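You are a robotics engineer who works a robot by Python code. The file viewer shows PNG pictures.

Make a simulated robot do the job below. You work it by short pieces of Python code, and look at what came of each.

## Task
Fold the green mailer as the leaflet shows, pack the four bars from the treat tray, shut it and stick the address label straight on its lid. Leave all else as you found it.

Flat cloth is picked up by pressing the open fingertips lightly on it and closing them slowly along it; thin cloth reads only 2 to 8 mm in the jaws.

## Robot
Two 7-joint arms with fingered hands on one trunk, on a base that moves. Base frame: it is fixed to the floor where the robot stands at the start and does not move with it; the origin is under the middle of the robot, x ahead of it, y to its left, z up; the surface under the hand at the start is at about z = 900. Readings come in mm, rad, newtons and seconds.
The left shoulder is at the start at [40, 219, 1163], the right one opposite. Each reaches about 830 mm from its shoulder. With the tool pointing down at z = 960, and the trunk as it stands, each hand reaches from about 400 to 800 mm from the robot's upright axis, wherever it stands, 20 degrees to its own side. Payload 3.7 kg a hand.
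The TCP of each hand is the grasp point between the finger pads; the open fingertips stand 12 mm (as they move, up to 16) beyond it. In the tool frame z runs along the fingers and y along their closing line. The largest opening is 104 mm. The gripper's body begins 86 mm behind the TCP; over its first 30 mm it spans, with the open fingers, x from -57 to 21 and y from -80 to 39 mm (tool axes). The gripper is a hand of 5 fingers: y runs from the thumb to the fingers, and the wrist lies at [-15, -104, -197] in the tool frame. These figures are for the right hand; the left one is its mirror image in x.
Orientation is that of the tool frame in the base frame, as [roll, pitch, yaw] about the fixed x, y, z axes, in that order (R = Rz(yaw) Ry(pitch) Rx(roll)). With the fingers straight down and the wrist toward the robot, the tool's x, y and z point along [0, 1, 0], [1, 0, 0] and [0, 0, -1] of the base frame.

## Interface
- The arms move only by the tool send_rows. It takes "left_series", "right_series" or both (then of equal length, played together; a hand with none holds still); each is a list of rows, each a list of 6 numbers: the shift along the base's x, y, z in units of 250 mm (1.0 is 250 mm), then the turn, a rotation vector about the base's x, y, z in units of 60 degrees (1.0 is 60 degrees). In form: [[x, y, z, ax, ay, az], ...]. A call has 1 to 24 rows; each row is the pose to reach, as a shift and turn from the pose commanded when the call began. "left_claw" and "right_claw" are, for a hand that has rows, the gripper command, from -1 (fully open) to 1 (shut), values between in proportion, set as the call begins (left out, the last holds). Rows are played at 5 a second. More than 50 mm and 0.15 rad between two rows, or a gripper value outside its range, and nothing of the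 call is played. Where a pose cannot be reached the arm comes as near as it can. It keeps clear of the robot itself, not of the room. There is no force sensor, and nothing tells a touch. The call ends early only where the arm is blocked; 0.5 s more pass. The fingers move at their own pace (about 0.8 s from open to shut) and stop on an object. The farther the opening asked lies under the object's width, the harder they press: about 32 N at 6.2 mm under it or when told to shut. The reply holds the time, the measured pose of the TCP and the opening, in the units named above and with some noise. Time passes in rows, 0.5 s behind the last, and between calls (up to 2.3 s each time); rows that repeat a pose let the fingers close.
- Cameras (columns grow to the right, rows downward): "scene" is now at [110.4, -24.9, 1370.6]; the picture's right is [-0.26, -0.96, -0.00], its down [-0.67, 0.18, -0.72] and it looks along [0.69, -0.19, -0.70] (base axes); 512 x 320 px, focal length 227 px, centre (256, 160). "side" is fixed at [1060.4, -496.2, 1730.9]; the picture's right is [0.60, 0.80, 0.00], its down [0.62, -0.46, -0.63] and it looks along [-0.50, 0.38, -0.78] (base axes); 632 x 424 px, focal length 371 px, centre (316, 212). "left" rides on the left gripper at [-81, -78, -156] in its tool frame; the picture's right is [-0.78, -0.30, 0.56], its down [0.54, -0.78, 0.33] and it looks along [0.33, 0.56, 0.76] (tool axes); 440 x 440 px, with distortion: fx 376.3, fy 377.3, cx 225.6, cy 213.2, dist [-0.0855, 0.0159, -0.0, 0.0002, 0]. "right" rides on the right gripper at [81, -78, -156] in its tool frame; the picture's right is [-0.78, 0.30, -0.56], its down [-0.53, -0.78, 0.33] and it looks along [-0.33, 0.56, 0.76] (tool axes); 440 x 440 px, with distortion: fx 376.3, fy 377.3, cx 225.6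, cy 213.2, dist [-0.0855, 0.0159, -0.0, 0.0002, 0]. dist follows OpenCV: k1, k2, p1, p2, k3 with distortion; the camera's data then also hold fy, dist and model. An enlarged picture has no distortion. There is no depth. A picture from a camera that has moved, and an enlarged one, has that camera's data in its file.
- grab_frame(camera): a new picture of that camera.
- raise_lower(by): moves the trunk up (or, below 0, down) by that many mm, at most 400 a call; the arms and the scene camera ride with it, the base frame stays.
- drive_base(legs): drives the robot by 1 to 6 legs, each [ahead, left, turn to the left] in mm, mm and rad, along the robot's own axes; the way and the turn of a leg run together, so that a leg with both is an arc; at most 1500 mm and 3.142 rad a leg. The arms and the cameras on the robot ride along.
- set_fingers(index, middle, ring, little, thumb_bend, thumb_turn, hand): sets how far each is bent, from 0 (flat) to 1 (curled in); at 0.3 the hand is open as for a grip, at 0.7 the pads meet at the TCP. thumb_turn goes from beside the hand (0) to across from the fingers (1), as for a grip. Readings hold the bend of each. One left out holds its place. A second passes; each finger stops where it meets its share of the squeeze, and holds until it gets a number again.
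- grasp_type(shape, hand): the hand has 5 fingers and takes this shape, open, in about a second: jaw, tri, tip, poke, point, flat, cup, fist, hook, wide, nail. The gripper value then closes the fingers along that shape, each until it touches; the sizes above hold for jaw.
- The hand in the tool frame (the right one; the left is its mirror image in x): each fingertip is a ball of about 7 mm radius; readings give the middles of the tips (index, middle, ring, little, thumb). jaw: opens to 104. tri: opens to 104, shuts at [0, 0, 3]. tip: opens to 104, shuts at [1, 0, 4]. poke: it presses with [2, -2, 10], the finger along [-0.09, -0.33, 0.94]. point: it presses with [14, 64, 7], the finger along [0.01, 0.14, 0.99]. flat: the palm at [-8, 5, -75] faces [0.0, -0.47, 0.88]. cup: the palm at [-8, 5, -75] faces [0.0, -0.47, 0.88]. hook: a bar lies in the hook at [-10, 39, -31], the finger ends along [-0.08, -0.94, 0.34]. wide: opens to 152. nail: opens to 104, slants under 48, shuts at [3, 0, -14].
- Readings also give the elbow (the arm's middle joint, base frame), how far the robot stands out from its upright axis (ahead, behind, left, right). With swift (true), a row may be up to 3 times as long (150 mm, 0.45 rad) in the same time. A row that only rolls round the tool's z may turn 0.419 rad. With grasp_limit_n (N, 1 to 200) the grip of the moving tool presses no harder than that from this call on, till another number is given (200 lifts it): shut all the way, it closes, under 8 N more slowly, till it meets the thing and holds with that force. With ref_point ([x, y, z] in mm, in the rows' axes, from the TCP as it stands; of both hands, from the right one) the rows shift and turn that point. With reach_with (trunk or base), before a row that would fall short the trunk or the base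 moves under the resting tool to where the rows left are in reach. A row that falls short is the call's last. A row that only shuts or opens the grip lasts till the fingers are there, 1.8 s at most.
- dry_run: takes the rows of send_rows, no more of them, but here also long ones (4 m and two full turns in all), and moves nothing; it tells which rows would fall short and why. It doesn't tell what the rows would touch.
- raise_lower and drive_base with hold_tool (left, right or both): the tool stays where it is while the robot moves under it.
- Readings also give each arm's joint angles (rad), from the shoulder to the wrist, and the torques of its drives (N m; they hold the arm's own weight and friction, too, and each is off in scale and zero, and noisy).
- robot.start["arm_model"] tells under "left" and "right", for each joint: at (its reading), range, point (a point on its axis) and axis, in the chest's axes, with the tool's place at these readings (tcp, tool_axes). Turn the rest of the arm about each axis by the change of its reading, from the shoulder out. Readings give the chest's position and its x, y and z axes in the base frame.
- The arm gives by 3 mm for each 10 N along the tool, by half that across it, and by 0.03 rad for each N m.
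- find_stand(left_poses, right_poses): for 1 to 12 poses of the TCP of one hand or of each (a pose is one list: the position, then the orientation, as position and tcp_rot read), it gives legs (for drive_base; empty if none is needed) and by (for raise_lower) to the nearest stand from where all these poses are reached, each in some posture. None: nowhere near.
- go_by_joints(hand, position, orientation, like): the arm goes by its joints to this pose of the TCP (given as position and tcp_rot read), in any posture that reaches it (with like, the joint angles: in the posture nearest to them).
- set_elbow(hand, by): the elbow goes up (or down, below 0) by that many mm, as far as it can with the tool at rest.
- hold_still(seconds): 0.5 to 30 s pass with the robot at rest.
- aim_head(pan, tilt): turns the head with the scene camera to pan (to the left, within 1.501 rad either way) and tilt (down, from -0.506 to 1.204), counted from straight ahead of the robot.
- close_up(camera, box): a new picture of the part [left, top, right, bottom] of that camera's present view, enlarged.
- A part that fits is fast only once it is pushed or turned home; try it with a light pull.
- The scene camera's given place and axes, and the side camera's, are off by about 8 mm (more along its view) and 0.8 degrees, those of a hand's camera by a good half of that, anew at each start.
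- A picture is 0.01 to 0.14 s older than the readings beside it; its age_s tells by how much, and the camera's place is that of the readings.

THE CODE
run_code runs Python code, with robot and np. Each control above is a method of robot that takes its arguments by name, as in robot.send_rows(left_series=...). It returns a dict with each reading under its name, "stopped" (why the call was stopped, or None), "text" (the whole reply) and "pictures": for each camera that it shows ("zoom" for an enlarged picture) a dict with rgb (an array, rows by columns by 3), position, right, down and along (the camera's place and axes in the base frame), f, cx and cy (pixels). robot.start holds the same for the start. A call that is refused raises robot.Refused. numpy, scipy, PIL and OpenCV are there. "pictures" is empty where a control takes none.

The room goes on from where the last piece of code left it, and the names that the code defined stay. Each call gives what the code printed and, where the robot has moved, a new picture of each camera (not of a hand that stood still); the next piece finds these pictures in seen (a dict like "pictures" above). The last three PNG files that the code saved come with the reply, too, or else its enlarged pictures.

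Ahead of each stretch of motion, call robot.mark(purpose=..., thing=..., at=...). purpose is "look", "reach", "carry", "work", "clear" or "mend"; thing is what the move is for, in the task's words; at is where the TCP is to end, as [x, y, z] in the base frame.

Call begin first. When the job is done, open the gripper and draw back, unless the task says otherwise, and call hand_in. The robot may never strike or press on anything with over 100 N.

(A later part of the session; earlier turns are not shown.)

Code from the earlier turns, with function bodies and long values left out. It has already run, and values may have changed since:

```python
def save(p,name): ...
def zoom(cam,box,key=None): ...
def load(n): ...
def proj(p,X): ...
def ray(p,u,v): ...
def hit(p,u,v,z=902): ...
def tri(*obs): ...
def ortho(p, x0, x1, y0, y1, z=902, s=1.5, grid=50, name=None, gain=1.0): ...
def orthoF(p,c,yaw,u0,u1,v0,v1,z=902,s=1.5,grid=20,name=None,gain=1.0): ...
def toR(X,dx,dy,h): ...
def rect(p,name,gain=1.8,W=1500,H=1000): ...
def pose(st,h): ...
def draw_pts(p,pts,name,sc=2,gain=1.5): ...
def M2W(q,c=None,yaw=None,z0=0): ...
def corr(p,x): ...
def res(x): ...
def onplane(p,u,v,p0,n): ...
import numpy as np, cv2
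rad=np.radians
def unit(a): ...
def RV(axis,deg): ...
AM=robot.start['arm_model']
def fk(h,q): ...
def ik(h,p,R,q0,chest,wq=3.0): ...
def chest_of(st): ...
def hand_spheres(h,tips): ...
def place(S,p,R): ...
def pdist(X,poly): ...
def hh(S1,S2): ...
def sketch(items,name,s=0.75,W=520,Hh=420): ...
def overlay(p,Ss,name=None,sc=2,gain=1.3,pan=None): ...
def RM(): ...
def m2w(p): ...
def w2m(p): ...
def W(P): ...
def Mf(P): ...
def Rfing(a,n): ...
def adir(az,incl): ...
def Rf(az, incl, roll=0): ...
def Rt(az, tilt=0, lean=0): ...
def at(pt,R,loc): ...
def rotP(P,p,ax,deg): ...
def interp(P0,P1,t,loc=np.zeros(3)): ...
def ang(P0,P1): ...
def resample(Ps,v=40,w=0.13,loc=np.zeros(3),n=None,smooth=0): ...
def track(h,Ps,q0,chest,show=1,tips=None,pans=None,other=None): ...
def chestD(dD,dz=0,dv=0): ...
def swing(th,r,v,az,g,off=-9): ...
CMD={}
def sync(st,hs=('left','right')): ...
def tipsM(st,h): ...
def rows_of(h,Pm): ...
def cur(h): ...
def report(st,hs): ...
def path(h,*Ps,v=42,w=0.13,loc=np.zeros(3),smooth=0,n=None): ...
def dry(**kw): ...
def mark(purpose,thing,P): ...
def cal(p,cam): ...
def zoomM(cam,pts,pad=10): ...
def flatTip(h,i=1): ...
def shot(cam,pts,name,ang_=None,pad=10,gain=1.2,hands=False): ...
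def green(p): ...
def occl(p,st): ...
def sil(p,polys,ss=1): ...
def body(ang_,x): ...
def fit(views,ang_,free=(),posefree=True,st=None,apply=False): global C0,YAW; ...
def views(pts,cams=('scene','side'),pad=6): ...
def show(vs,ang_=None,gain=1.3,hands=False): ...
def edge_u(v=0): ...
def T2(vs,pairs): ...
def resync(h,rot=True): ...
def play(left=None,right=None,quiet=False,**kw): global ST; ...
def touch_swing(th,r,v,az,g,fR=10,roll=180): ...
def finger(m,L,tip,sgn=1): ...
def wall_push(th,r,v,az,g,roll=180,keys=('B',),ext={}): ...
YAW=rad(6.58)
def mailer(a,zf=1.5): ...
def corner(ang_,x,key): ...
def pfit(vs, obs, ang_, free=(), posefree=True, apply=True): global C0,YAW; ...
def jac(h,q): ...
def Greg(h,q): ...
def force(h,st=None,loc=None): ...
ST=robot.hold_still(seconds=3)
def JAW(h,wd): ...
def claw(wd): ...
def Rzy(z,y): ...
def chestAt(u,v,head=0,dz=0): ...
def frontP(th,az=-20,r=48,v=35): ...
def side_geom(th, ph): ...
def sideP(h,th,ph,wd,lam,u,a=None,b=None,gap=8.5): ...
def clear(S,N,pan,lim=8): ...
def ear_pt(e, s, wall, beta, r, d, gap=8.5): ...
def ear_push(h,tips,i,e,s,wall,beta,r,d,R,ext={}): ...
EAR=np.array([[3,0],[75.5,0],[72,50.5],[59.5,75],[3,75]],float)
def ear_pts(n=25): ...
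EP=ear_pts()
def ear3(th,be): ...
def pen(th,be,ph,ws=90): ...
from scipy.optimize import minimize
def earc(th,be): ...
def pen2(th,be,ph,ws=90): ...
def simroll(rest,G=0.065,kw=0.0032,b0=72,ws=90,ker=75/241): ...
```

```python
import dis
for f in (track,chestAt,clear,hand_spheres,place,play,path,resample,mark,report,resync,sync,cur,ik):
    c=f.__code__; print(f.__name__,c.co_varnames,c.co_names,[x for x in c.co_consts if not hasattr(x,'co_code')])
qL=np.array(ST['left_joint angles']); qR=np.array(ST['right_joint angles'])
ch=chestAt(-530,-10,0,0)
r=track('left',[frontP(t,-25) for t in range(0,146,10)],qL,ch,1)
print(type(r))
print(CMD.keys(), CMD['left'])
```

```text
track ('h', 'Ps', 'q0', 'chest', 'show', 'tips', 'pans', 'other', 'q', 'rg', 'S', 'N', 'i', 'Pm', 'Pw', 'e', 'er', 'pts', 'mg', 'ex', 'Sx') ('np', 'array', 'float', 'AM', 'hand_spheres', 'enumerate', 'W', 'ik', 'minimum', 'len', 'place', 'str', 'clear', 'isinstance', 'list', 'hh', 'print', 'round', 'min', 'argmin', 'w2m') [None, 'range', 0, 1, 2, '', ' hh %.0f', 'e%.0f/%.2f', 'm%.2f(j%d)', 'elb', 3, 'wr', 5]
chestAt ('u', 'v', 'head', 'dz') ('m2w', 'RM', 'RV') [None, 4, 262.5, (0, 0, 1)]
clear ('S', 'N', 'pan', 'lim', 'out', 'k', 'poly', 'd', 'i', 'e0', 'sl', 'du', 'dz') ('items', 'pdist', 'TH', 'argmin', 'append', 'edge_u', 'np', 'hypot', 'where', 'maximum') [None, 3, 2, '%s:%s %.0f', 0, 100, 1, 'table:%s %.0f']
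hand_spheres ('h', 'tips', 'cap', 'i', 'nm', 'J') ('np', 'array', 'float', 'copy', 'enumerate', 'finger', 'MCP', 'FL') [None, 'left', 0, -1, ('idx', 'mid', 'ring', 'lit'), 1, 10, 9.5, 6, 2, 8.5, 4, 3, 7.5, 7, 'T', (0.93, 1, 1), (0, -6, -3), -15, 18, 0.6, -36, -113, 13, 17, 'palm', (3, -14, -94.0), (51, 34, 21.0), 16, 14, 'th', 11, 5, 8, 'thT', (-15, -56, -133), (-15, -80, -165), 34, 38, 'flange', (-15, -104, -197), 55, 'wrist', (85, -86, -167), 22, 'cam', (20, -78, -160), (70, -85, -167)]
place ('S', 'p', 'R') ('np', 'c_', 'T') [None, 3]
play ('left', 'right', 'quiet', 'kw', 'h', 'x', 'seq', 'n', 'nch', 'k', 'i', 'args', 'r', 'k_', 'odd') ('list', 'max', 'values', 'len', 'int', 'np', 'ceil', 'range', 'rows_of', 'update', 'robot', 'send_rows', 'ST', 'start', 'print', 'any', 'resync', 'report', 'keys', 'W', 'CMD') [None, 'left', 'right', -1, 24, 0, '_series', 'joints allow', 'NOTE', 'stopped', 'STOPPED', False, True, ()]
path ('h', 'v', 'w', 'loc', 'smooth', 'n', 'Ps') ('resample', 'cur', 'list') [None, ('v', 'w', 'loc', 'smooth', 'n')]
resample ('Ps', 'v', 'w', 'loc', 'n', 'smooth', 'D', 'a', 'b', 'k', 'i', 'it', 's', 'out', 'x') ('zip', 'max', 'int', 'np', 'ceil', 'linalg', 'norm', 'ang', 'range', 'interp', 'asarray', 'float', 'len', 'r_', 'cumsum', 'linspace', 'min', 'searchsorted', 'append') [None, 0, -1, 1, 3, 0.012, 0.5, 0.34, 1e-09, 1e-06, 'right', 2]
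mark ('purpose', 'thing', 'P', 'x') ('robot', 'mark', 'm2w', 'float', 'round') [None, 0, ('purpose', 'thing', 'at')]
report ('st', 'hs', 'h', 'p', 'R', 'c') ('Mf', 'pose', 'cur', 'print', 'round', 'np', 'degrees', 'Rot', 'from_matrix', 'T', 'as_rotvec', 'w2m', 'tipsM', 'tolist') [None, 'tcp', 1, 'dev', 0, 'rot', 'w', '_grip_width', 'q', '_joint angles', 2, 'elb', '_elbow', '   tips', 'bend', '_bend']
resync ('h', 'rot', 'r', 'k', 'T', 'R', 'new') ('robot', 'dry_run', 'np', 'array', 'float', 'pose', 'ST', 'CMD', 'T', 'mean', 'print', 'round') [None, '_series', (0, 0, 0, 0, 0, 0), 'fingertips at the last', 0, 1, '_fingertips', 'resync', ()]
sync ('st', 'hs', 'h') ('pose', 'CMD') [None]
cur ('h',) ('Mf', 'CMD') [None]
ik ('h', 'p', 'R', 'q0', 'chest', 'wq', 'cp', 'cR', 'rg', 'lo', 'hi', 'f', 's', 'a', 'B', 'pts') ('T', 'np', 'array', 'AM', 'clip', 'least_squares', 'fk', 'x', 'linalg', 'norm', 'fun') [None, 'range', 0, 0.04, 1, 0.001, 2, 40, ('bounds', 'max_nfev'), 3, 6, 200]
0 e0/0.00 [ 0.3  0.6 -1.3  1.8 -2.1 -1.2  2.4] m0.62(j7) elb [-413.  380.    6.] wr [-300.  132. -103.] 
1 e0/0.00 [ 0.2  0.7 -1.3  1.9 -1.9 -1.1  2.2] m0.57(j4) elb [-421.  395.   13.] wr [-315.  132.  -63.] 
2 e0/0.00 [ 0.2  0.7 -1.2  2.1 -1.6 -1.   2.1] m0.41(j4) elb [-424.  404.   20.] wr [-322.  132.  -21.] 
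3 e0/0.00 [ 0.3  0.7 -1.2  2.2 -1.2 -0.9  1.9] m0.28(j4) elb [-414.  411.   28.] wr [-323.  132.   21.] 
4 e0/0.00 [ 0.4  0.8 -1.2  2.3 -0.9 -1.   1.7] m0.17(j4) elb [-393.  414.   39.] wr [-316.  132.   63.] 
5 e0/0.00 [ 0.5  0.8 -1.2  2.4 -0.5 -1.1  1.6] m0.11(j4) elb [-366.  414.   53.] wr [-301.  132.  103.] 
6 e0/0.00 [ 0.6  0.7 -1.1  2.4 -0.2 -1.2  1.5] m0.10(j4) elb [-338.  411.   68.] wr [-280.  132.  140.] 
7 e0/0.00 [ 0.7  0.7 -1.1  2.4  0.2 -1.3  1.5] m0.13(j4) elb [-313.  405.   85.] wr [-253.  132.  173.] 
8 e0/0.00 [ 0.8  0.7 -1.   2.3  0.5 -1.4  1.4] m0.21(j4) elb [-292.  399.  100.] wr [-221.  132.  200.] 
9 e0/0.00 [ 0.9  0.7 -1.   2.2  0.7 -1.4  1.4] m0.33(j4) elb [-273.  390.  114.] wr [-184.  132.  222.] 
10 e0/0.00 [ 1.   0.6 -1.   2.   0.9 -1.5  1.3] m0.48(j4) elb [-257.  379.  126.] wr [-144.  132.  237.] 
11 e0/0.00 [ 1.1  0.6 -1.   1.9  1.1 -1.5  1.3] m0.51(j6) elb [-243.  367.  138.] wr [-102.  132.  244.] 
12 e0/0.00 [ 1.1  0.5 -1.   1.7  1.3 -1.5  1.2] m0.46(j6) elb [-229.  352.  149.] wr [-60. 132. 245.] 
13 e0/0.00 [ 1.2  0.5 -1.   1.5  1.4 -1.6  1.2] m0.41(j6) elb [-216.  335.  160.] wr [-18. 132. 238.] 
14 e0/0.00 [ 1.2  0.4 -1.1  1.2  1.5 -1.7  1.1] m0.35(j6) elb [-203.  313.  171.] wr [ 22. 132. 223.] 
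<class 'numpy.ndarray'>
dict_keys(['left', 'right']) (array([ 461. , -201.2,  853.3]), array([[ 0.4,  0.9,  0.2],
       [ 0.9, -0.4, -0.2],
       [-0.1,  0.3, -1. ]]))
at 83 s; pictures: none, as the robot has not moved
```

```python
np.set_printoptions(precision=2,suppress=True,linewidth=170)
def backP(th,tilt=35,r=55,v=110):
    z=np.array([0,-np.cos(rad(tilt)),-np.sin(rad(tilt))])
    P=(np.array([79.5,v,1.5+r]),Rzy(z,[1,0,0]))
    return rotP(P,[79.5,0,1.5],[0,1,0],90-th)
def earR(beta,az,wd,wall=90,r=52,d=48,tilt=20,i=1):
    # right jaw, fingertip i on outer face of front-right ear
    t,b=rad(wall),rad(beta)
    er=np.array([-np.cos(t),0,np.sin(t)]); nin=np.array([np.sin(t),0,np.cos(t)]); ov=np.array([0,-1.,0])
    e=ov*np.cos(b)+nin*np.sin(b); no=ov*np.sin(b)-nin*np.cos(b)
    pt=np.array([-79.5,-120.5,1.5])+r*er+d*e+8.5*no
    z=adir(az,tilt); y=np.array([np.sin(rad(az)),-np.cos(rad(az)),0])
    return at(pt,Rzy(z,y),JAW('right',wd)[i])
print(adir(0,20))
KE=[(0,15,104),(30,22,104),(60,35,95),(90,50,80),(115,62,58),(135,68,40)]
KS=[(0,0,66,20,-60,48),(25,0,66,22,-50,48),(55,5,66,28,-35,48),(85,15,66,40,-20,48),(86,50,66,52,-15,46),(86,90,66,65,-10,42),(88,125,45,78,-8,38),(90,155,25,85,-8,36),(90,180,9,88,-8,34)]
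for stand in [(-530,-10,0,0),(-510,-10,6,0)]:
    ch=chestAt(*stand); print(stand)
    q=track('left',[frontP(0,-25),frontP(50,-25),frontP(90,-25)],qL,ch,1)
    for th,wall,wd in[(68,50,60),(90,90,3)]:
        q=track('left',[backP(th)],q,ch,1,tips=JAW('left',wd),pans=[mailer({'B':wall,'eBR':72,'F':72})])
    q=qR
    for b,az,wd in KE:
        q=track('right',[earR(b,az,wd)],q,ch,1,tips=JAW('right',wd),pans=[mailer({'B':50,'eBR':72,'F':90,'eFR':b})])
    for k in KS:
        q=track('right',[sideP('right',*k)[0]],q,ch,1,tips=JAW('right',k[2]),pans=[mailer({'B':85,'eBR':90,'F':72,'eFR':90,'oR':k[0],'iR':k[1]})])
```

```text
[ 0.94  0.   -0.34]
(-530, -10, 0, 0)
0 e0/0.00 [ 0.3  0.6 -1.3  1.8 -2.1 -1.2  2.4] m0.62(j7) elb [-413.  380.    6.] wr [-300.  132. -103.] 
1 e0/0.00 [ 0.6  0.8 -1.3  2.4 -0.5 -1.2  1.7] m0.11(j4) elb [-346.  420.   72.] wr [-301.  132.  103.] 
2 e0/0.00 [ 1.   0.7 -1.   2.2  0.7 -1.4  1.4] m0.33(j4) elb [-270.  396.  127.] wr [-184.  132.  222.] 
0 e0/0.00 [ 1.   0.5 -0.6  1.1  1.4 -1.2  0.7] m0.80(j6) elb [-238.  343.  121.] wr [ 41. 280. 185.] ['B:idx 6', 'eBL:lit -3', 'lid:idx 7', 'fL:idx -9', 'table:litT 6']
0 e0/0.00 [ 0.7  0.6 -0.5  1.5  1.3 -0.9  0.6] m0.98(j2) elb [-291.  374.   76.] wr [-25. 280. 157.] ['B:idxT -0', 'eBL:ringT 1', 'fL:palm -0']
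0 e0/0.00 [-0.2 -0.2 -0.6  2.3 -1.2 -1.2  2. ] m0.20(j4) elb [-535. -164.  -45.] wr [-314.  -60.  119.] ['eFR:idxT -5']
0 e0/0.00 [-0.1 -0.  -0.6  2.3 -0.9 -1.2  2. ] m0.18(j4) elb [-509. -202.  -53.] wr [-301.  -86.  119.] ['eFR:idxT -5']
0 e0/0.00 [-0.1  0.1 -0.5  2.4 -0.6 -1.1  1.9] m0.13(j4) elb [-488. -264.  -52.] wr [-290. -131.  119.] ['eFR:idxT -5']
0 e0/0.00 [ 0.   0.4 -0.4  2.4 -0.2 -1.   1.9] m0.14(j4) elb [-465. -338.  -34.] wr [-271. -179.  119.] ['eFR:idxT -4']
0 e0/0.00 [ 0.1  0.6 -0.4  2.3  0.2 -0.9  1.8] m0.20(j4) elb [-443. -393.   -5.] wr [-247. -213.  120.] ['F:thT 7', 'eFR:idxT -3']
0 e0/0.00 [ 0.2  0.6 -0.5  2.3  0.3 -0.8  1.8] m0.24(j4) elb [-430. -412.   11.] wr [-234. -222.  120.] ['F:thT 1', 'eFR:idxT -2']
0 e25/0.29 [-0.2 -0.1 -0.3  2.  -1.6 -0.9  3. ] m0.04(j7) elb [-542. -179.  -46.] wr [-259. -113.   -4.] ['oR:thT -0', 'iR:idxT -0', 'table:thT 6']
0 e19/0.19 [ 0.2  0.5 -0.9  1.8 -1.6 -1.5  3. ] m0.04(j7) elb [-430. -354.  -22.] wr [-247. -125.  -48.] ['oR:thT -1', 'iR:idxT -0', 'table:thT 7']
0 e3/0.03 [ 0.7  0.7 -1.6  1.7 -1.6 -1.7  3. ] m0.04(j7) elb [-324. -426.   78.] wr [-211. -204.  -75.] ['oR:thT -0', 'iR:idxT 0']
0 e0/0.00 [ 1.   0.9 -1.8  1.7 -1.8 -1.3  2.9] m0.11(j7) elb [-314. -468.  151.] wr [-165. -278.  -16.] ['eFR:thT 7', 'oR:thT -1', 'iR:idxT 0']
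0 e2/0.02 [ 1.7  0.8 -2.5  1.7 -1.7 -1.2  3. ] m0.04(j7) elb [-260. -448.  272.] wr [-132. -313.   45.] ['eFR:thT 6', 'oR:thT -1', 'iR:idxT 0']
0 e13/0.16 [ 1.9  0.8 -2.5  1.9 -1.8 -0.7  3. ] m0.04(j7) elb [-270. -451.  321.] wr [-121. -292.  124.] ['eFR:thT 6', 'oR:thT -0', 'iR:idxT -0']
0 e26/0.32 [ 2.   0.8 -2.5  1.9 -1.7 -0.4  3. ] m0.04(j7) elb [-265. -436.  349.] wr [-120. -262.  162.] ['eFR:thT 5', 'oR:thT -0', 'iR:idxT 0']
0 e33/0.41 [ 2.   0.7 -2.5  1.9 -1.7 -0.3  3. ] m0.04(j7) elb [-263. -431.  355.] wr [-121. -254.  168.] ['eFR:thT 3', 'eBR:lit 8', 'oR:thT -1', 'sR:lit 4', 'iR:idxT -1']
0 e0/0.00 [ 1.8  0.6 -2.   1.4 -0.9  1.   2.1] m0.55(j3) elb [-216. -380.  321.] wr [  -0. -195.  248.] ['eFR:thT 3', 'eBR:midT 4', 'oR:thT -1', 'sR:th 7', 'iR:idxT 0']
(-510, -10, 6, 0)
0 e0/0.00 [ 0.3  0.6 -1.3  1.8 -2.1 -1.1  2.4] m0.59(j7) elb [-430.  376.   -3.] wr [-300.  132. -103.] 
1 e0/0.00 [ 0.7  0.7 -1.4  2.4 -0.5 -1.1  1.6] m0.12(j4) elb [-355.  418.   63.] wr [-301.  132.  103.] 
2 e0/0.00 [ 1.   0.6 -1.1  2.2  0.7 -1.4  1.4] m0.35(j4) elb [-272.  394.  122.] wr [-184.  132.  222.] 
0 e0/0.00 [ 1.   0.4 -0.6  1.1  1.4 -1.2  0.7] m0.76(j2) elb [-239.  339.  119.] wr [ 41. 280. 185.] ['B:idx 6', 'eBL:lit -3', 'lid:idx 7', 'fL:idx -9', 'table:litT 6']
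0 e0/0.00 [ 0.8  0.5 -0.6  1.4  1.3 -0.9  0.6] m0.86(j2) elb [-292.  367.   71.] wr [-25. 280. 157.] ['B:idxT -0', 'eBL:ringT 1', 'fL:palm -0']
0 e0/0.00 [-0.3 -0.1 -0.6  2.4 -1.3 -1.2  2.1] m0.10(j4) elb [-530. -180.  -40.] wr [-314.  -60.  119.] ['eFR:idxT -5']
0 e0/0.00 [-0.2 -0.  -0.6  2.4 -1.  -1.2  2. ] m0.07(j4) elb [-505. -215.  -49.] wr [-301.  -86.  119.] ['eFR:idxT -5']
0 e5/0.02 [-0.2  0.2 -0.5  2.5 -0.7 -1.2  2. ] m0.04(j4) elb [-476. -287.  -47.] wr [-288. -127.  113.] ['eFR:idxT -5']
0 e6/0.02 [-0.1  0.6 -0.4  2.5 -0.3 -1.   2.1] m0.04(j4) elb [-436. -386.   -9.] wr [-267. -179.  112.] ['eFR:idxT -4']
0 e0/0.00 [-0.   0.8 -0.4  2.4 -0.  -0.8  2.1] m0.07(j4) elb [-415. -436.   30.] wr [-247. -213.  120.] ['F:thT 7', 'eFR:idxT -3']
0 e0/0.00 [ 0.   0.8 -0.4  2.4  0.1 -0.7  2.1] m0.10(j4) elb [-403. -451.   46.] wr [-234. -222.  120.] ['F:thT 1', 'eFR:idxT -2']
0 e28/0.31 [-0.3 -0.1 -0.3  2.1 -1.6 -1.   3. ] m0.04(j7) elb [-529. -200.  -43.] wr [-254. -107.    0.] ['oR:thT -0', 'iR:idxT -0', 'table:thT 6']
0 e19/0.18 [ 0.1  0.6 -1.   1.9 -1.6 -1.7  3. ] m0.04(j7) elb [-384. -377.   -8.] wr [-244. -123.  -55.] ['oR:thT -1', 'iR:idxT -0', 'table:thT 7']
0 e0/0.00 [ 0.4  0.8 -1.3  1.8 -1.7 -1.6  3. ] m0.04(j7) elb [-331. -436.   58.] wr [-207. -208.  -79.] ['oR:thT -0', 'iR:idxT 0']
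0 e0/0.00 [ 0.6  1.1 -1.4  1.8 -1.9 -1.2  2.9] m0.15(j7) elb [-317. -481.  132.] wr [-165. -278.  -16.] ['eFR:thT 7', 'oR:thT -1', 'iR:idxT 0']
0 e0/0.00 [ 1.5  1.1 -2.2  1.9 -1.9 -1.   3. ] m0.04(j7) elb [-270. -486.  238.] wr [-128. -315.   46.] ['eFR:thT 6', 'oR:thT -1', 'iR:idxT 0']
0 e12/0.13 [ 1.9  1.1 -2.5  2.  -1.9 -0.6  3. ] m0.04(j3) elb [-257. -475.  306.] wr [-112. -295.  125.] ['eFR:thT 6', 'oR:thT -0', 'iR:idxT -0']
0 e25/0.28 [ 2.   1.  -2.5  2.  -1.8 -0.3  3. ] m0.04(j3) elb [-246. -460.  333.] wr [-108. -263.  165.] ['eFR:thT 5', 'oR:thT -0', 'iR:idxT 0']
0 e32/0.37 [ 2.1  0.9 -2.5  2.  -1.7 -0.2  3. ] m0.04(j7) elb [-242. -454.  340.] wr [-108. -253.  173.] ['eFR:thT 3', 'eBR:lit 8', 'oR:thT -1', 'sR:lit 4', 'iR:idxT -1']
0 e0/0.00 [ 1.9  0.7 -2.1  1.6 -0.9  0.9  2.2] m0.43(j3) elb [-192. -398.  339.] wr [  -0. -195.  248.] ['eFR:thT 3', 'eBR:midT 4', 'oR:thT -1', 'sR:th 7', 'iR:idxT 0']
at 83 s; pictures: none, as the robot has not moved
```

```python
print([j['range'] for j in AM['right']['joints']] if 'joints' in AM['right'] else AM['right'])
ch=chestAt(-530,-10,0,0)
q=np.array([-0.2,0.1,-0.5,2.3,2.0,1.2,-1.1])
for b,az,wd in KE: q=track('right',[earR(b,az,wd)],q,ch,1)
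q=np.array([-0.2,0.1,-0.5,2.1,1.3,1.0,0.])
for k in KS: q=track('right',[sideP('right',*k)[0]],q,ch,1)
r=robot.dry_run(right_series=[[0,0,0.05,0,0,0]]); print(r['text'])
```

```text
{'at': [1.61984, 0.85853, -0.82694, 1.69454, -1.92859, 1.86454, -2.50298], 'range': [[-1.15192, 2.96706], [-0.40143, 2.56563], [-2.56563, 2.56563], [0.03491, 2.51327], [-2.86234, 2.86234], [-2.00713, 2.00713], [-3.00197, 3.00197]], 'point': [[36.8, -149.5, 0.8], [36.8, -218.0, 0.9], [98.9, -290.1, 4.2], [254.2, -448.5, 26.0], [309.4, -408.8, 93.5], [396.3, -295.0, 231.9], [429.6, -295.1, 188.1]], 'axis': [[0.0, -1.0, 0.0009], [0.0518, -0.0009, -0.9987], [0.6527, -0.7568, 0.0346], [-0.55, -0.4419, 0.7087], [0.4365, 0.5714, 0.695], [-0.4744, 0.8025, -0.3618], [0.6053, -0.001, -0.796]], 'slides': [False, False, False, False, False, False, False], 'tcp': [501.6, -280.3, 35.1], 'tool_axes': [[0.0, 1.0, -0.0012], [1.0, 0.0, 0.0044], [0.0044, -0.0012, -1.0]]}
0 e0/0.00 [-0.1 -0.1 -0.7  2.3  2.   1.3 -1.1] m0.20(j4) elb [-515. -191.  -51.] wr [-314.  -60.  119.] 
0 e0/0.00 [-0.1  0.  -0.6  2.3  2.2  1.3 -1.1] m0.18(j4) elb [-495. -221.  -54.] wr [-301.  -86.  119.] 
0 e0/0.00 [-0.   0.2 -0.5  2.4  2.6  1.2 -1.2] m0.13(j4) elb [-477. -282.  -50.] wr [-290. -131.  119.] 
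0 e0/0.00 [ 0.8  0.9 -1.3  2.4  2.8  1.2 -0.4] m0.04(j5) elb [-339. -465.  113.] wr [-272. -179.  118.] 
0 e0/0.00 [ 1.2  1.  -1.8  2.3  2.8  0.9 -0.1] m0.04(j5) elb [-317. -487.  198.] wr [-247. -213.  119.] 
0 e0/0.00 [ 1.3  1.  -1.9  2.3  2.8  0.8 -0.1] m0.06(j5) elb [-315. -489.  212.] wr [-234. -222.  120.] 
0 e0/0.00 [-0.1  0.1 -0.5  1.6  1.3  1.2  0.4] m0.45(j2) elb [-504. -236.  -54.] wr [-245. -102.  -85.] 
0 e0/0.00 [-0.1  0.2 -0.5  1.6  1.1  1.2  0.3] m0.59(j2) elb [-488. -280.  -50.] wr [-232. -143.  -92.] 
0 e0/0.00 [ 0.   0.4 -0.5  1.6  0.9  1.   0.1] m0.82(j2) elb [-460. -348.  -30.] wr [-207. -208.  -79.] 
0 e0/0.00 [ 0.3  0.7 -0.7  1.7  0.6  0.8  0.1] m0.80(j4) elb [-411. -431.   31.] wr [-165. -278.  -16.] 
0 e0/0.00 [ 0.6  0.9 -0.9  1.7  0.4  0.6  0.4] m0.80(j4) elb [-369. -474.  102.] wr [-128. -316.   46.] 
0 e0/0.00 [ 1.2  1.  -1.5  1.7 -0.1  0.5  1. ] m0.83(j4) elb [-313. -484.  196.] wr [ -82. -313.  133.] 
0 e0/0.00 [ 1.5  0.9 -1.8  1.5 -0.3  0.7  1.4] m0.79(j3) elb [-271. -459.  247.] wr [ -35. -300.  175.] 
0 e0/0.00 [ 1.5  0.8 -1.8  1.4 -0.3  0.9  1.5] m0.75(j3) elb [-256. -443.  253.] wr [ -11. -299.  179.] 
0 e0/0.00 [ 1.9  0.5 -2.1  1.4 -0.8  0.9  2.1] m0.43(j3) elb [-216. -371.  340.] wr [  -0. -195.  248.] 
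every row is in reach
right fingertips at the last pose, as now bent (base frame): [[463.0, -466.0, 1008.0], [438.0, -451.0, 988.0], [433.0, -459.0, 971.0], [431.0, -491.0, 950.0], [376.0, -527.0, 1133.0]]
at 83 s; pictures: scene, side
```

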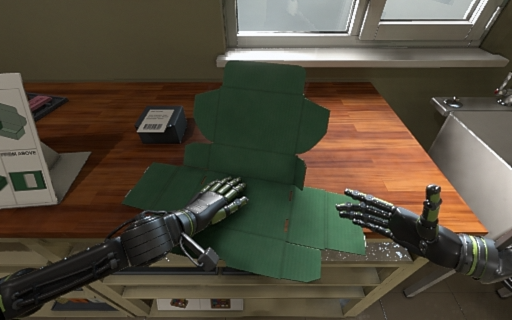

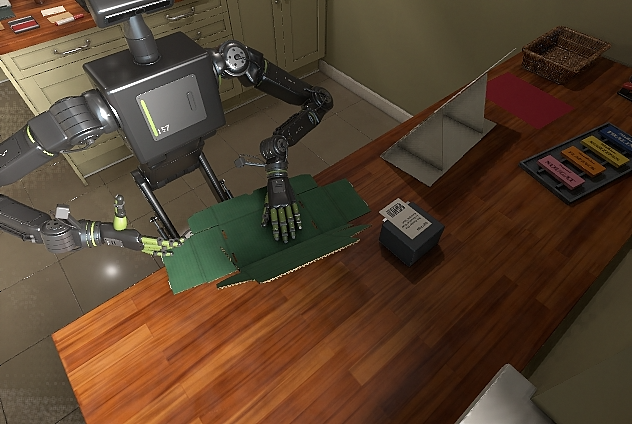

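```python
SRC={}
def DEF(s):
    exec(s,globals())
    import re
    for blk in re.split(r'\n(?=def )',s):
        m=re.match(r'\s*def (\w+)',blk)
        if m: SRC[m.group(1)]=blk
DEF('''
def robotM():
    x,y,h=ST['robot x, y, heading']; p=w2m(np.array([x,y,900.])); return p[0],p[1],np.degrees(h-YAW)
def leg_to(xw,yw,hw):
    x,y,h=ST['robot x, y, heading']; d=hw-h; a=h+d/2; s=np.sinc(d/2/np.pi)
    D=np.array([xw-x,yw-y]); return [float((D[0]*np.cos(a)+D[1]*np.sin(a))/s),float((-D[0]*np.sin(a)+D[1]*np.cos(a))/s),float(d)]
def after(r,hs=('left','right')):
    global ST
    ST=r
    if r['stopped']: print('STOPPED',r['stopped'])
    sync(ST,hs)
    for h in hs: resync(h)
def shift(P,d): return (P[0]+np.array(d,float),P[1])
def back(P,d): return (P[0]-d*P[1][:,2],P[1])
def qof(h): return np.array(ST[h+'_joint angles'])
''')
print(robotM())
L0=cur('left'); L1=shift(L0,[-5,0,88])
mark('clear','green mailer',L1)
play(left=path('left',L1,v=46))
t=m2w(np.array([-532,-10,0.])); lg=leg_to(t[0],t[1],YAW); print(lg)
mark('reach','front wall of the green mailer',frontP(0,-25))
after(robot.drive_base(legs=[lg]))
print(robotM()); report(ST,['left','right'])
```

```text
(np.float64(-424.2669269376813), np.float64(-131.2506463284035), np.float64(12.241627976486622))
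left tcp [-38.9  35.2  39.1] dev [ 1.1 -0.6 -2.2] rot [ 0.3 -0.3 -0.2] w 96.0 q [ 0.78  0.85 -0.96  2.41  0.55 -1.23  0.87] elb [-317.  349.  114.]
   tips [[40.6, 3.0, 89.7], [57.2, 20.7, 85.4], [54.8, 44.8, 86.8], [37.7, 73.3, 91.3], [-9.1, -11.7, 101.4]] bend [0.0, 0.0, 0.01, 0.01, 0.32, 0.0]
[-94.36992627985956, 132.29799271110286, -0.21365671399394254]
resync left [ 0.6 -0.1 -0.8]
resync right [-0.4 -1.2 -0.4]
(np.float64(-527.1871971728215), np.float64(-11.169765357593942), np.float64(0.037626940200087604))
left tcp [-121.4   71.9   41. ] dev [-0.6  0.   0.8] rot [0. 0. 0.] w 96.0 q [ 0.78  0.85 -0.96  2.41  0.55 -1.23  0.87] elb [-327.  435.  114.]
   tips [[-50.6, 23.7, 91.7], [-30.7, 37.5, 87.6], [-27.9, 61.6, 88.9], [-38.6, 93.0, 93.3], [-102.3, 19.9, 103.4]] bend [0.0, 0.0, 0.01, 0.01, 0.32, 0.0]
right tcp [-232.2 -184.2  105.9] dev [0.2 1.2 0.4] rot [0. 0. 0.] w 149.4 q [-0.76  1.12  0.44  2.31  2.35 -0.63  0.36] elb [-566. -519.  158.]
   tips [[-132.3, -191.5, 96.4], [-157.1, -175.1, 76.0], [-161.8, -182.9, 59.2], [-166.4, -215.6, 39.0], [-223.5, -247.1, 221.3]] bend [0.0, 0.17, 0.17, 0.01, 0.35, 0.14]
at 86 s; pictures: scene, right, left, side
```

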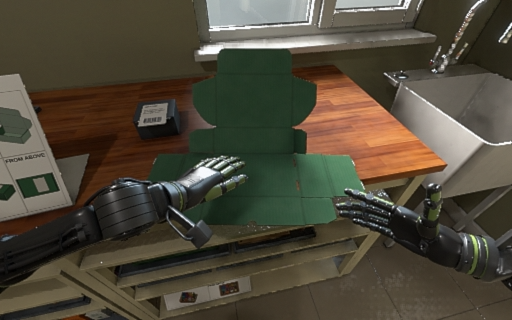

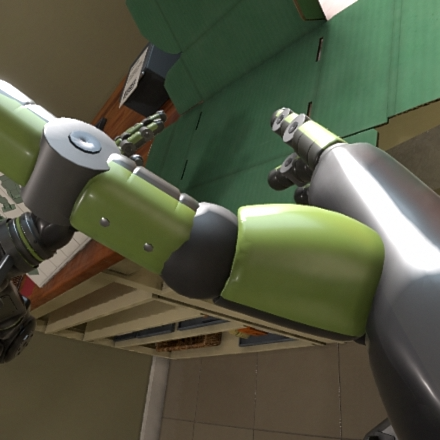

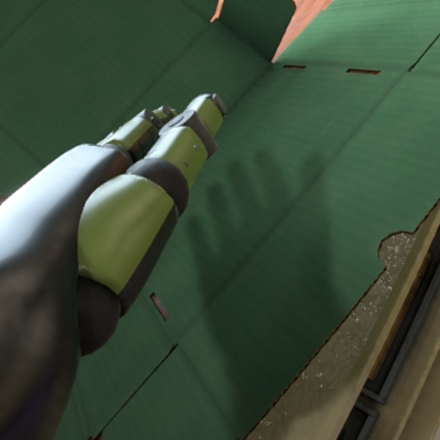

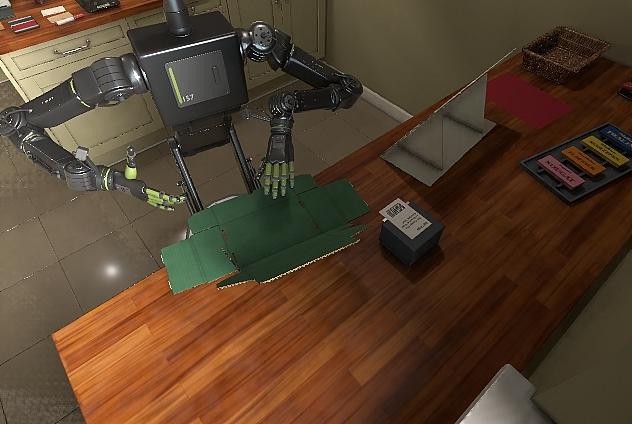

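```python
vs=views(np.array([[-200,-300,0],[-200,300,0],[330,300,0],[330,-300,0],[200,0,200]]),['scene','side'])
show(vs,{'B':50,'eBR':72,'fR':6})
p=zoom('scene',[250,130,470,300]); 
from PIL import Image, ImageDraw
pc=cal(p,'scene')
im=Image.fromarray(p['rgb']).resize((p['rgb'].shape[1]*2,p['rgb'].shape[0]*2),Image.LANCZOS); d=ImageDraw.Draw(im)
for dz in (0,-40,-80,-120):
    pts=[tuple(2*np.array(proj(pc,m2w(np.array([edge_u(v),v,dz])))).ravel()[:2]) for v in(-100,-560)]
    d.line(pts,fill=(255,255,0))
im.save('o3.png')
```

```text
at 86 s; pictures: o1.png, o2.png, o3.png
```

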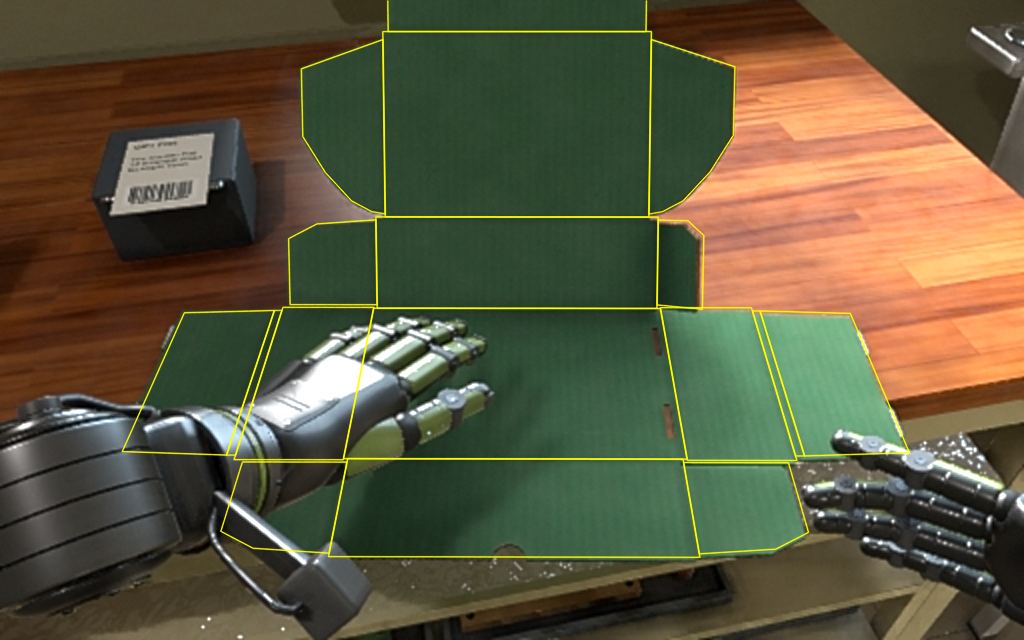

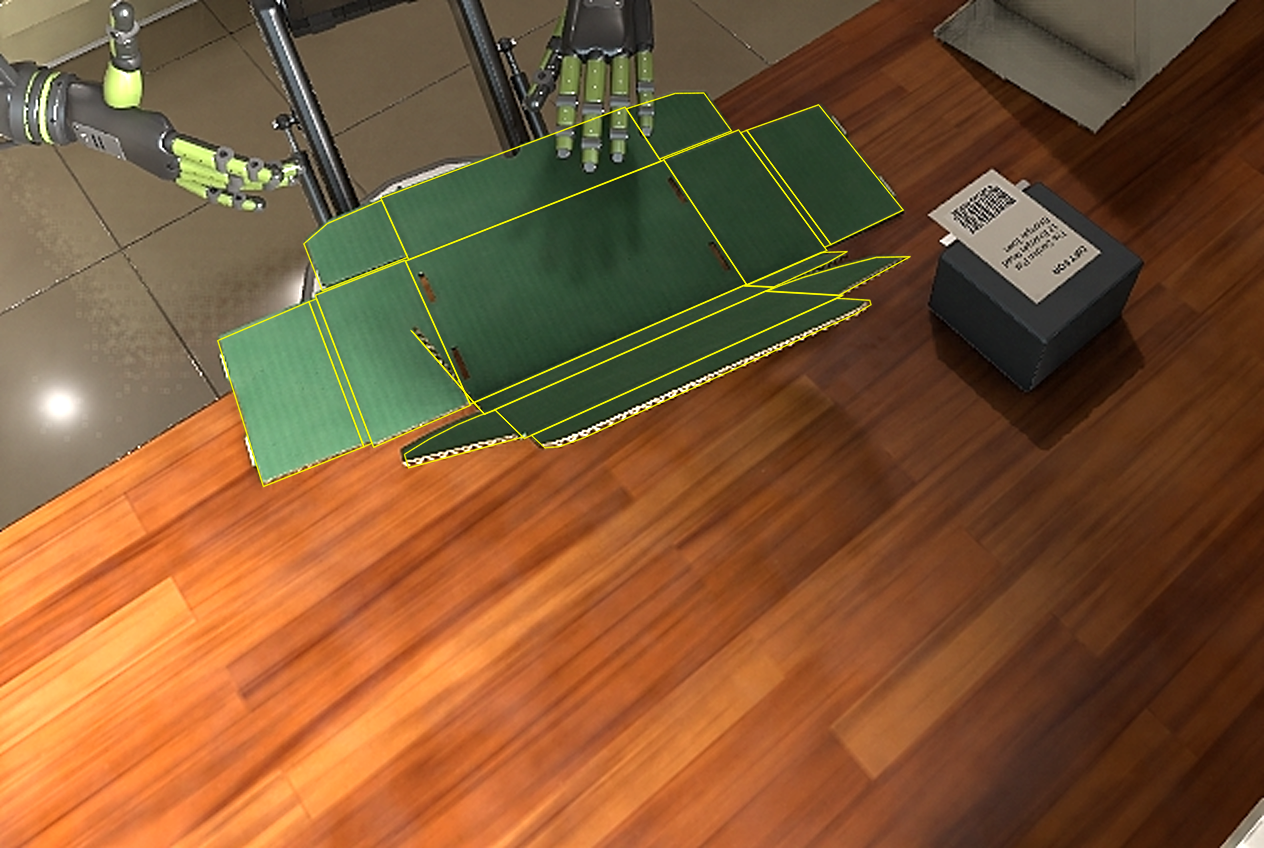

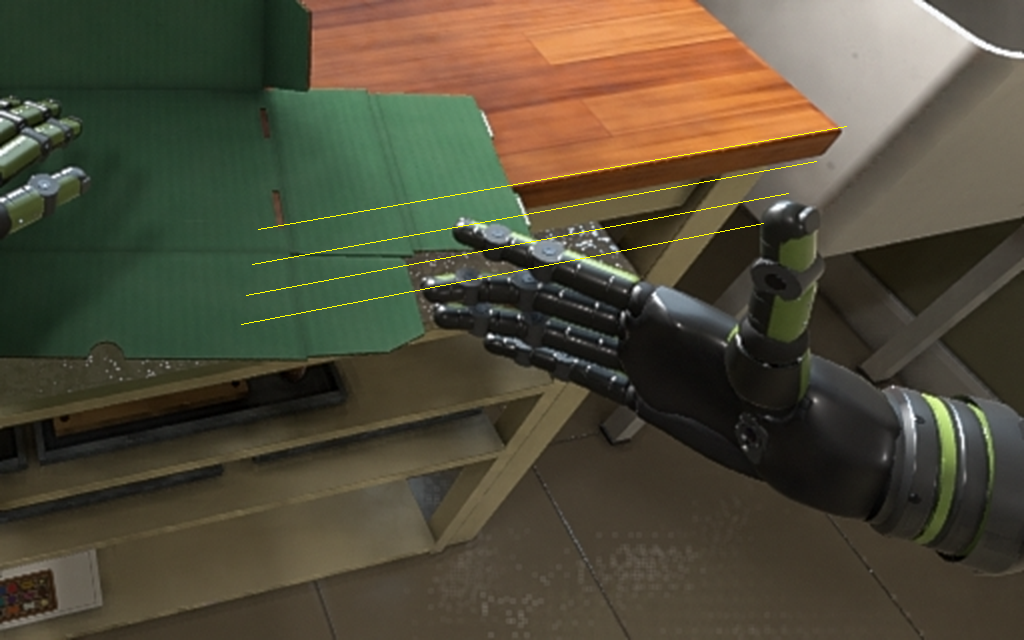

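```python
ch=chest_of(ST)
G0=frontP(0,-25,48,35)
A=cur('left')
B_=interp(A,(np.array([-128,48,40.]),G0[1]),0.6); B_=(np.array([-128,55,42.]),B_[1])
C_=shift(back(G0,52),[0,0,22]); D_=back(G0,52)
PL=path('left',B_,C_,D_,smooth=4)
print(len(PL))
pan=mailer({'B':50,'eBR':72,'fR':6})
q=track('left',PL,qof('left'),ch,1,tips=JAW('left',44),pans=[pan]*len(PL))
PL2=resample([D_,G0],v=25)
q=track('left',PL2,q,ch,1,tips=JAW('left',44),pans=[pan]*len(PL2))
q=track('left',[G0],q,ch,1,tips=JAW('left',3),pans=[pan])
dry(left=PL+PL2)
```

```text
11
0 e0/0.00 [ 0.7  0.9 -1.   2.4  0.4 -1.1  0.9] m0.07(j4) elb [-348.  441.  100.] wr [-264.  172.  180.] []
1 e0/0.00 [ 0.6  0.9 -1.   2.5  0.1 -1.   1. ] m0.04(j4) elb [-370.  444.   87.] wr [-280.  174.  159.] []
2 e0/0.00 [ 0.4  0.9 -0.9  2.5 -0.1 -0.9  1. ] m0.04(j4) elb [-394.  444.   73.] wr [-294.  175.  135.] []
3 e0/0.00 [ 0.3  0.9 -0.9  2.5 -0.3 -0.8  1.1] m0.06(j4) elb [-420.  440.   57.] wr [-305.  175.  110.] ['F:thT 6']
4 e0/0.00 [ 0.1  0.8 -0.8  2.4 -0.6 -0.7  1.2] m0.10(j4) elb [-449.  430.   38.] wr [-313.  174.   84.] ['F:thT 4']
5 e0/0.00 [-0.   0.7 -0.8  2.4 -0.9 -0.5  1.4] m0.16(j4) elb [-482.  412.   18.] wr [-319.  171.   57.] ['F:thT 3']
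6 e0/0.00 [-0.1  0.7 -0.7  2.3 -1.4 -0.5  1.7] m0.23(j4) elb [-503.  404.   12.] wr [-328.  169.   27.] ['F:thT -1']
7 e0/0.00 [-0.1  0.7 -0.9  2.2 -1.8 -0.7  2.1] m0.31(j4) elb [-495.  413.   18.] wr [-337.  166.   -4.] ['F:th -6']
8 e0/0.00 [-0.   0.7 -1.   2.1 -2.  -0.8  2.2] m0.41(j4) elb [-487.  413.   18.] wr [-343.  163.  -35.] ['F:thT -7']
9 e0/0.00 [ 0.   0.7 -1.1  2.  -2.1 -1.   2.3] m0.51(j4) elb [-479.  407.   14.] wr [-347.  157.  -65.] ['F:thT 1']
10 e0/0.00 [ 0.1  0.7 -1.2  1.9 -2.2 -1.2  2.4] m0.58(j7) elb [-469.  397.    7.] wr [-347.  154. -103.] []
0 e0/0.00 [ 0.1  0.7 -1.2  1.8 -2.2 -1.2  2.4] m0.59(j7) elb [-454.  391.    5.] wr [-331.  147. -103.] []
1 e0/0.00 [ 0.2  0.6 -1.2  1.8 -2.1 -1.2  2.4] m0.59(j7) elb [-439.  384.    3.] wr [-316.  139. -103.] []
2 e0/0.00 [ 0.2  0.6 -1.2  1.8 -2.1 -1.2  2.4] m0.59(j7) elb [-424.  377.    2.] wr [-300.  132. -103.] []
0 e0/0.00 [ 0.3  0.6 -1.3  1.8 -2.1 -1.2  2.4] m0.60(j7) elb [-420.  378.    4.] wr [-300.  132. -103.] ['F:idxT -0']
every row is in reach
left fingertips at the last pose, as now bent (base frame): [[342.0, -183.0, 998.0], [360.0, -168.0, 1008.0], [368.0, -147.0, 999.0], [370.0, -122.0, 977.0], [308.0, -195.0, 959.0]]
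at 86 s; pictures: scene, side
```

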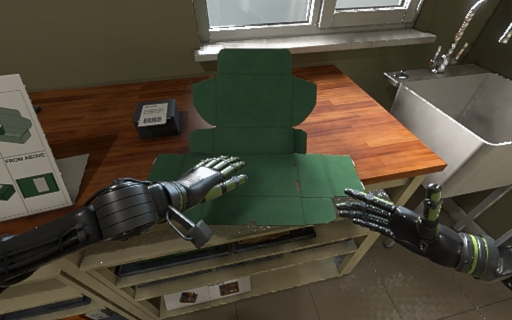

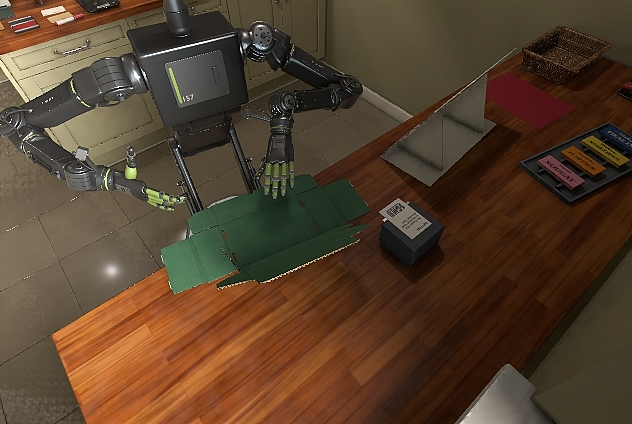

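```python
B_=(np.array([-124,52,56.]),B_[1]); C_=shift(back(G0,72),[0,0,50]); D_=shift(back(G0,62),[0,0,2])
PL=path('left',B_,C_,D_,smooth=3)
q=track('left',PL,qof('left'),ch,1,tips=JAW('left',44),pans=[pan]*len(PL))
RW=shift(earR(0,62,70),[-35,-85,12])
print(cur('right'),RW)
PR=path('right',RW,n=len(PL))
q=track('right',PR,qof('right'),ch,1,tips=JAW('right',70),pans=[mailer({'F':t}) for t in np.linspace(0,135,len(PR))])
print([clear(place(hand_spheres('right',JAW('right',70))[0],*RW),hand_spheres('right',JAW('right',70))[1],mailer({'F':t}),30) for t in (0,30,60,90,120)])
KE=[(0,62,70),(30,62,70),(60,63,66),(90,65,58),(115,67,48),(135,68,40)]
for b,az,wd in KE:
    q=track('right',[earR(b,az,wd)],q,ch,1,tips=JAW('right',wd),pans=[mailer({'B':50,'eBR':72,'F':90,'eFR':b})])
```

```text
0 e0/0.00 [ 0.7  0.9 -1.   2.4  0.4 -1.1  0.9] m0.07(j4) elb [-346.  440.  101.] wr [-263.  171.  183.] []
1 e0/0.00 [ 0.6  0.9 -1.   2.5  0.2 -1.1  1. ] m0.04(j4) elb [-366.  443.   89.] wr [-278.  173.  164.] []
2 e1/0.00 [ 0.4  0.9 -0.9  2.5 -0.  -0.9  1. ] m0.04(j4) elb [-389.  442.   73.] wr [-290.  174.  143.] []
3 e0/0.00 [ 0.3  0.9 -0.9  2.5 -0.3 -0.8  1.1] m0.05(j4) elb [-412.  438.   57.] wr [-302.  174.  121.] []
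4 e0/0.00 [ 0.2  0.8 -0.8  2.4 -0.5 -0.7  1.1] m0.08(j4) elb [-438.  429.   40.] wr [-309.  172.   98.] []
5 e0/0.00 [ 0.   0.7 -0.8  2.4 -0.8 -0.6  1.3] m0.13(j4) elb [-467.  414.   21.] wr [-314.  169.   74.] []
6 e0/0.00 [-0.1  0.7 -0.7  2.3 -1.1 -0.4  1.5] m0.17(j4) elb [-508.  392.    3.] wr [-324.  168.   49.] []
7 e0/0.00 [-0.1  0.7 -0.8  2.3 -1.6 -0.6  1.9] m0.23(j4) elb [-510.  406.   14.] wr [-339.  168.   21.] []
8 e0/0.00 [-0.1  0.8 -0.9  2.2 -1.9 -0.7  2.2] m0.29(j4) elb [-504.  416.   22.] wr [-351.  167.   -6.] []
9 e0/0.00 [-0.1  0.8 -1.   2.1 -2.1 -0.9  2.3] m0.37(j4) elb [-499.  418.   23.] wr [-360.  165.  -32.] []
10 e0/0.00 [-0.   0.8 -1.1  2.  -2.2 -1.1  2.4] m0.47(j4) elb [-491.  413.   19.] wr [-363.  162.  -63.] []
11 e0/0.00 [ 0.   0.7 -1.1  1.9 -2.2 -1.2  2.4] m0.58(j7) elb [-478.  401.   10.] wr [-356.  158. -101.] []
(array([-232.42, -185.42,  105.5 ]), array([[ 0.22,  0.96, -0.18],
       [ 0.13,  0.15,  0.98],
       [ 0.97, -0.24, -0.09]])) (array([-161.25, -235.97,   78.11]), array([[ 0.16,  0.88,  0.44],
       [ 0.3 , -0.47,  0.83],
       [ 0.94, -0.  , -0.34]]))
0 e0/0.00 [-0.7  1.1  0.4  2.3  2.2 -0.6  0.4] m0.19(j4) elb [-576. -512.  145.] wr [-306. -396.  135.] []
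1 e0/0.00 [-0.7  1.   0.5  2.3  2.1 -0.6  0.5] m0.18(j4) elb [-583. -506.  136.] wr [-311. -395.  136.] []
2 e0/0.00 [-0.7  1.   0.5  2.4  2.  -0.6  0.6] m0.16(j4) elb [-590. -500.  129.] wr [-316. -394.  137.] []
3 e0/0.00 [-0.7  1.   0.5  2.4  1.9 -0.6  0.7] m0.15(j4) elb [-595. -494.  122.] wr [-321. -391.  138.] []
4 e0/0.00 [-0.7  0.9  0.5  2.4  1.8 -0.6  0.7] m0.13(j4) elb [-600. -489.  115.] wr [-325. -389.  138.] []
5 e0/0.00 [-0.7  0.9  0.5  2.4  1.7 -0.6  0.8] m0.11(j4) elb [-604. -482.  107.] wr [-329. -385.  139.] []
6 e0/0.00 [-0.7  0.9  0.5  2.4  1.6 -0.6  0.9] m0.10(j4) elb [-607. -474.   96.] wr [-332. -382.  138.] []
7 e0/0.00 [-0.7  0.8  0.5  2.4  1.4 -0.6  1. ] m0.08(j4) elb [-610. -463.   84.] wr [-335. -377.  138.] []
8 e0/0.00 [-0.6  0.7  0.5  2.4  1.3 -0.6  1. ] m0.07(j4) elb [-613. -451.   70.] wr [-338. -372.  137.] []
9 e0/0.00 [-0.6  0.7  0.4  2.5  1.2 -0.6  1.1] m0.05(j4) elb [-614. -437.   56.] wr [-340. -367.  135.] []
10 e0/0.00 [-0.6  0.6  0.4  2.5  1.1 -0.7  1.1] m0.04(j4) elb [-614. -422.   42.] wr [-342. -361.  134.] []
11 e1/0.01 [-0.6  0.6  0.4  2.5  1.  -0.7  1.1] m0.04(j4) elb [-613. -412.   33.] wr [-341. -357.  130.] []
[[], [], [], [], []]
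0 e1/0.00 [-0.3  0.3  0.1  2.5  0.6 -0.9  1.2] m0.04(j4) elb [-552. -327.  -33.] wr [-307. -271.  119.] ['eFR:idxT -2']
0 e0/0.00 [-0.2  0.3  0.   2.4  0.6 -0.9  1.2] m0.11(j4) elb [-524. -324.  -38.] wr [-283. -268.  119.] ['eFR:idxT -4']
0 e0/0.00 [-0.1  0.3 -0.   2.3  0.5 -0.9  1.2] m0.18(j4) elb [-496. -317.  -42.] wr [-259. -258.  120.] ['eFR:idxT -5']
0 e0/0.00 [-0.   0.3 -0.1  2.3  0.5 -0.9  1.2] m0.23(j4) elb [-476. -310.  -44.] wr [-240. -245.  120.] ['F:thT 8', 'eFR:idxT -5']
0 e0/0.00 [ 0.   0.2 -0.1  2.3  0.5 -0.9  1.2] m0.25(j4) elb [-465. -305.  -44.] wr [-233. -233.  120.] ['F:thT 1', 'eFR:idxT -4']
0 e0/0.00 [ 0.   0.2 -0.2  2.3  0.5 -1.   1.2] m0.25(j4) elb [-464. -299.  -45.] wr [-234. -222.  120.] ['F:thT 1', 'eFR:idxT -2']
at 86 s; pictures: none, as the robot has not moved
```

```python
RW=shift(earR(0,62,70),[-15,-100,2])
PR=path('right',RW,n=len(PL))
mark('reach','front wall of the green mailer',G0)
ST=robot.grasp_type(shape='jaw',hand='left'); ST=robot.grasp_type(shape='jaw',hand='right')
dry(left=PL,right=PR)
play(left=PL,right=PR,left_claw=claw(44),right_claw=claw(70))
```

```text
every row is in reach
left fingertips at the last pose, as now bent (base frame): [[317.0, -161.0, 962.0], [327.0, -147.0, 963.0], [334.0, -131.0, 963.0], [326.0, -108.0, 961.0], [318.0, -154.0, 844.0]]
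right fingertips at the last pose, as now bent (base frame): [[362.0, -498.0, 972.0], [361.0, -504.0, 956.0], [357.0, -513.0, 942.0], [341.0, -532.0, 933.0], [268.0, -430.0, 976.0]]
left tcp [-185.2   62.5    2.3] dev [-1.5  1.3 -1.2] rot [ 0.2  0.1 -0.1] w 44.5 q [-0.12  0.65 -0.95  1.9  -2.37 -1.06  2.52] elb [-513.  390.    1.]
   tips [[-184.4, 55.1, 30.9], [-176.8, 70.3, 30.9], [-173.9, 86.8, 32.8], [-178.4, 105.5, 35.3], [-182.3, 62.2, -28.2]] bend [0.54, 0.53, 0.53, 0.53, 0.53, 1.0]
right tcp [-142.7 -251.3   67.8] dev [-1.4 -0.3 -0.3] rot [-0.1 -0.2 -0. ] w 71.5 q [-0.62  0.83  0.37  2.4   0.92 -0.46  1.34] elb [-598. -469.   79.]
   tips [[-102.6, -266.4, 72.2], [-105.0, -271.3, 55.9], [-109.5, -279.9, 42.4], [-116.1, -295.3, 32.5], [-179.4, -228.3, 66.1]] bend [0.43, 0.43, 0.43, 0.43, 0.42, 0.99]
at 92 s; pictures: scene, right, left, side
```

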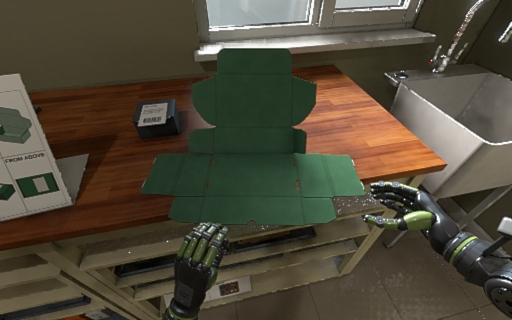

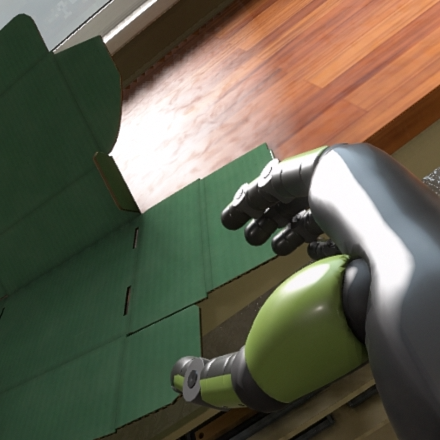

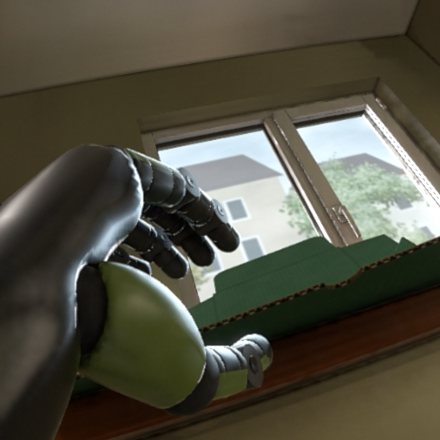

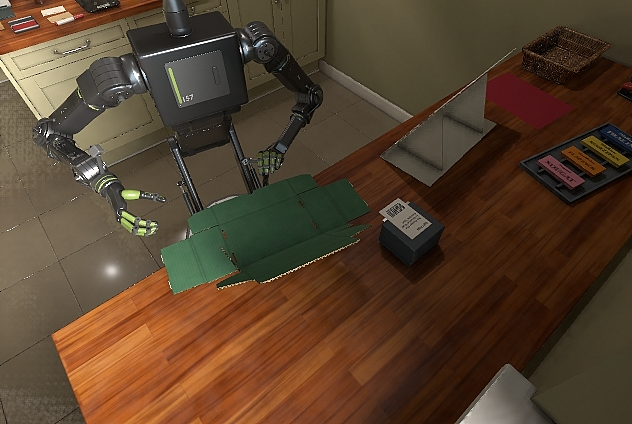

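```python
play(left=path('left',G0,v=33),quiet=True)
play(left=[G0],left_claw=1)
vs=views(np.array([[-200,-300,0],[-200,300,0],[230,300,0],[230,-300,0],[100,0,100]]),['scene','side'])
show(vs,{'B':50,'eBR':72,'fR':6})
```

```text
left tcp [-126.7   36.8    1.9] dev [0.8 1.8 0.4] rot [ 0.3  0.  -0.1] w 0.1 q [ 0.02  0.53 -0.93  1.77 -2.35 -0.97  2.56] elb [-474.  358.  -18.]
   tips [[-125.1, 29.3, 6.9], [-119.7, 44.5, 7.6], [-115.6, 60.9, 7.3], [-119.6, 80.9, 5.4], [-124.3, 35.4, -6.0]] bend [0.71, 0.71, 0.71, 0.71, 0.7, 1.0]
at 95 s; pictures: scene, left, side, o1.png, o2.png
```

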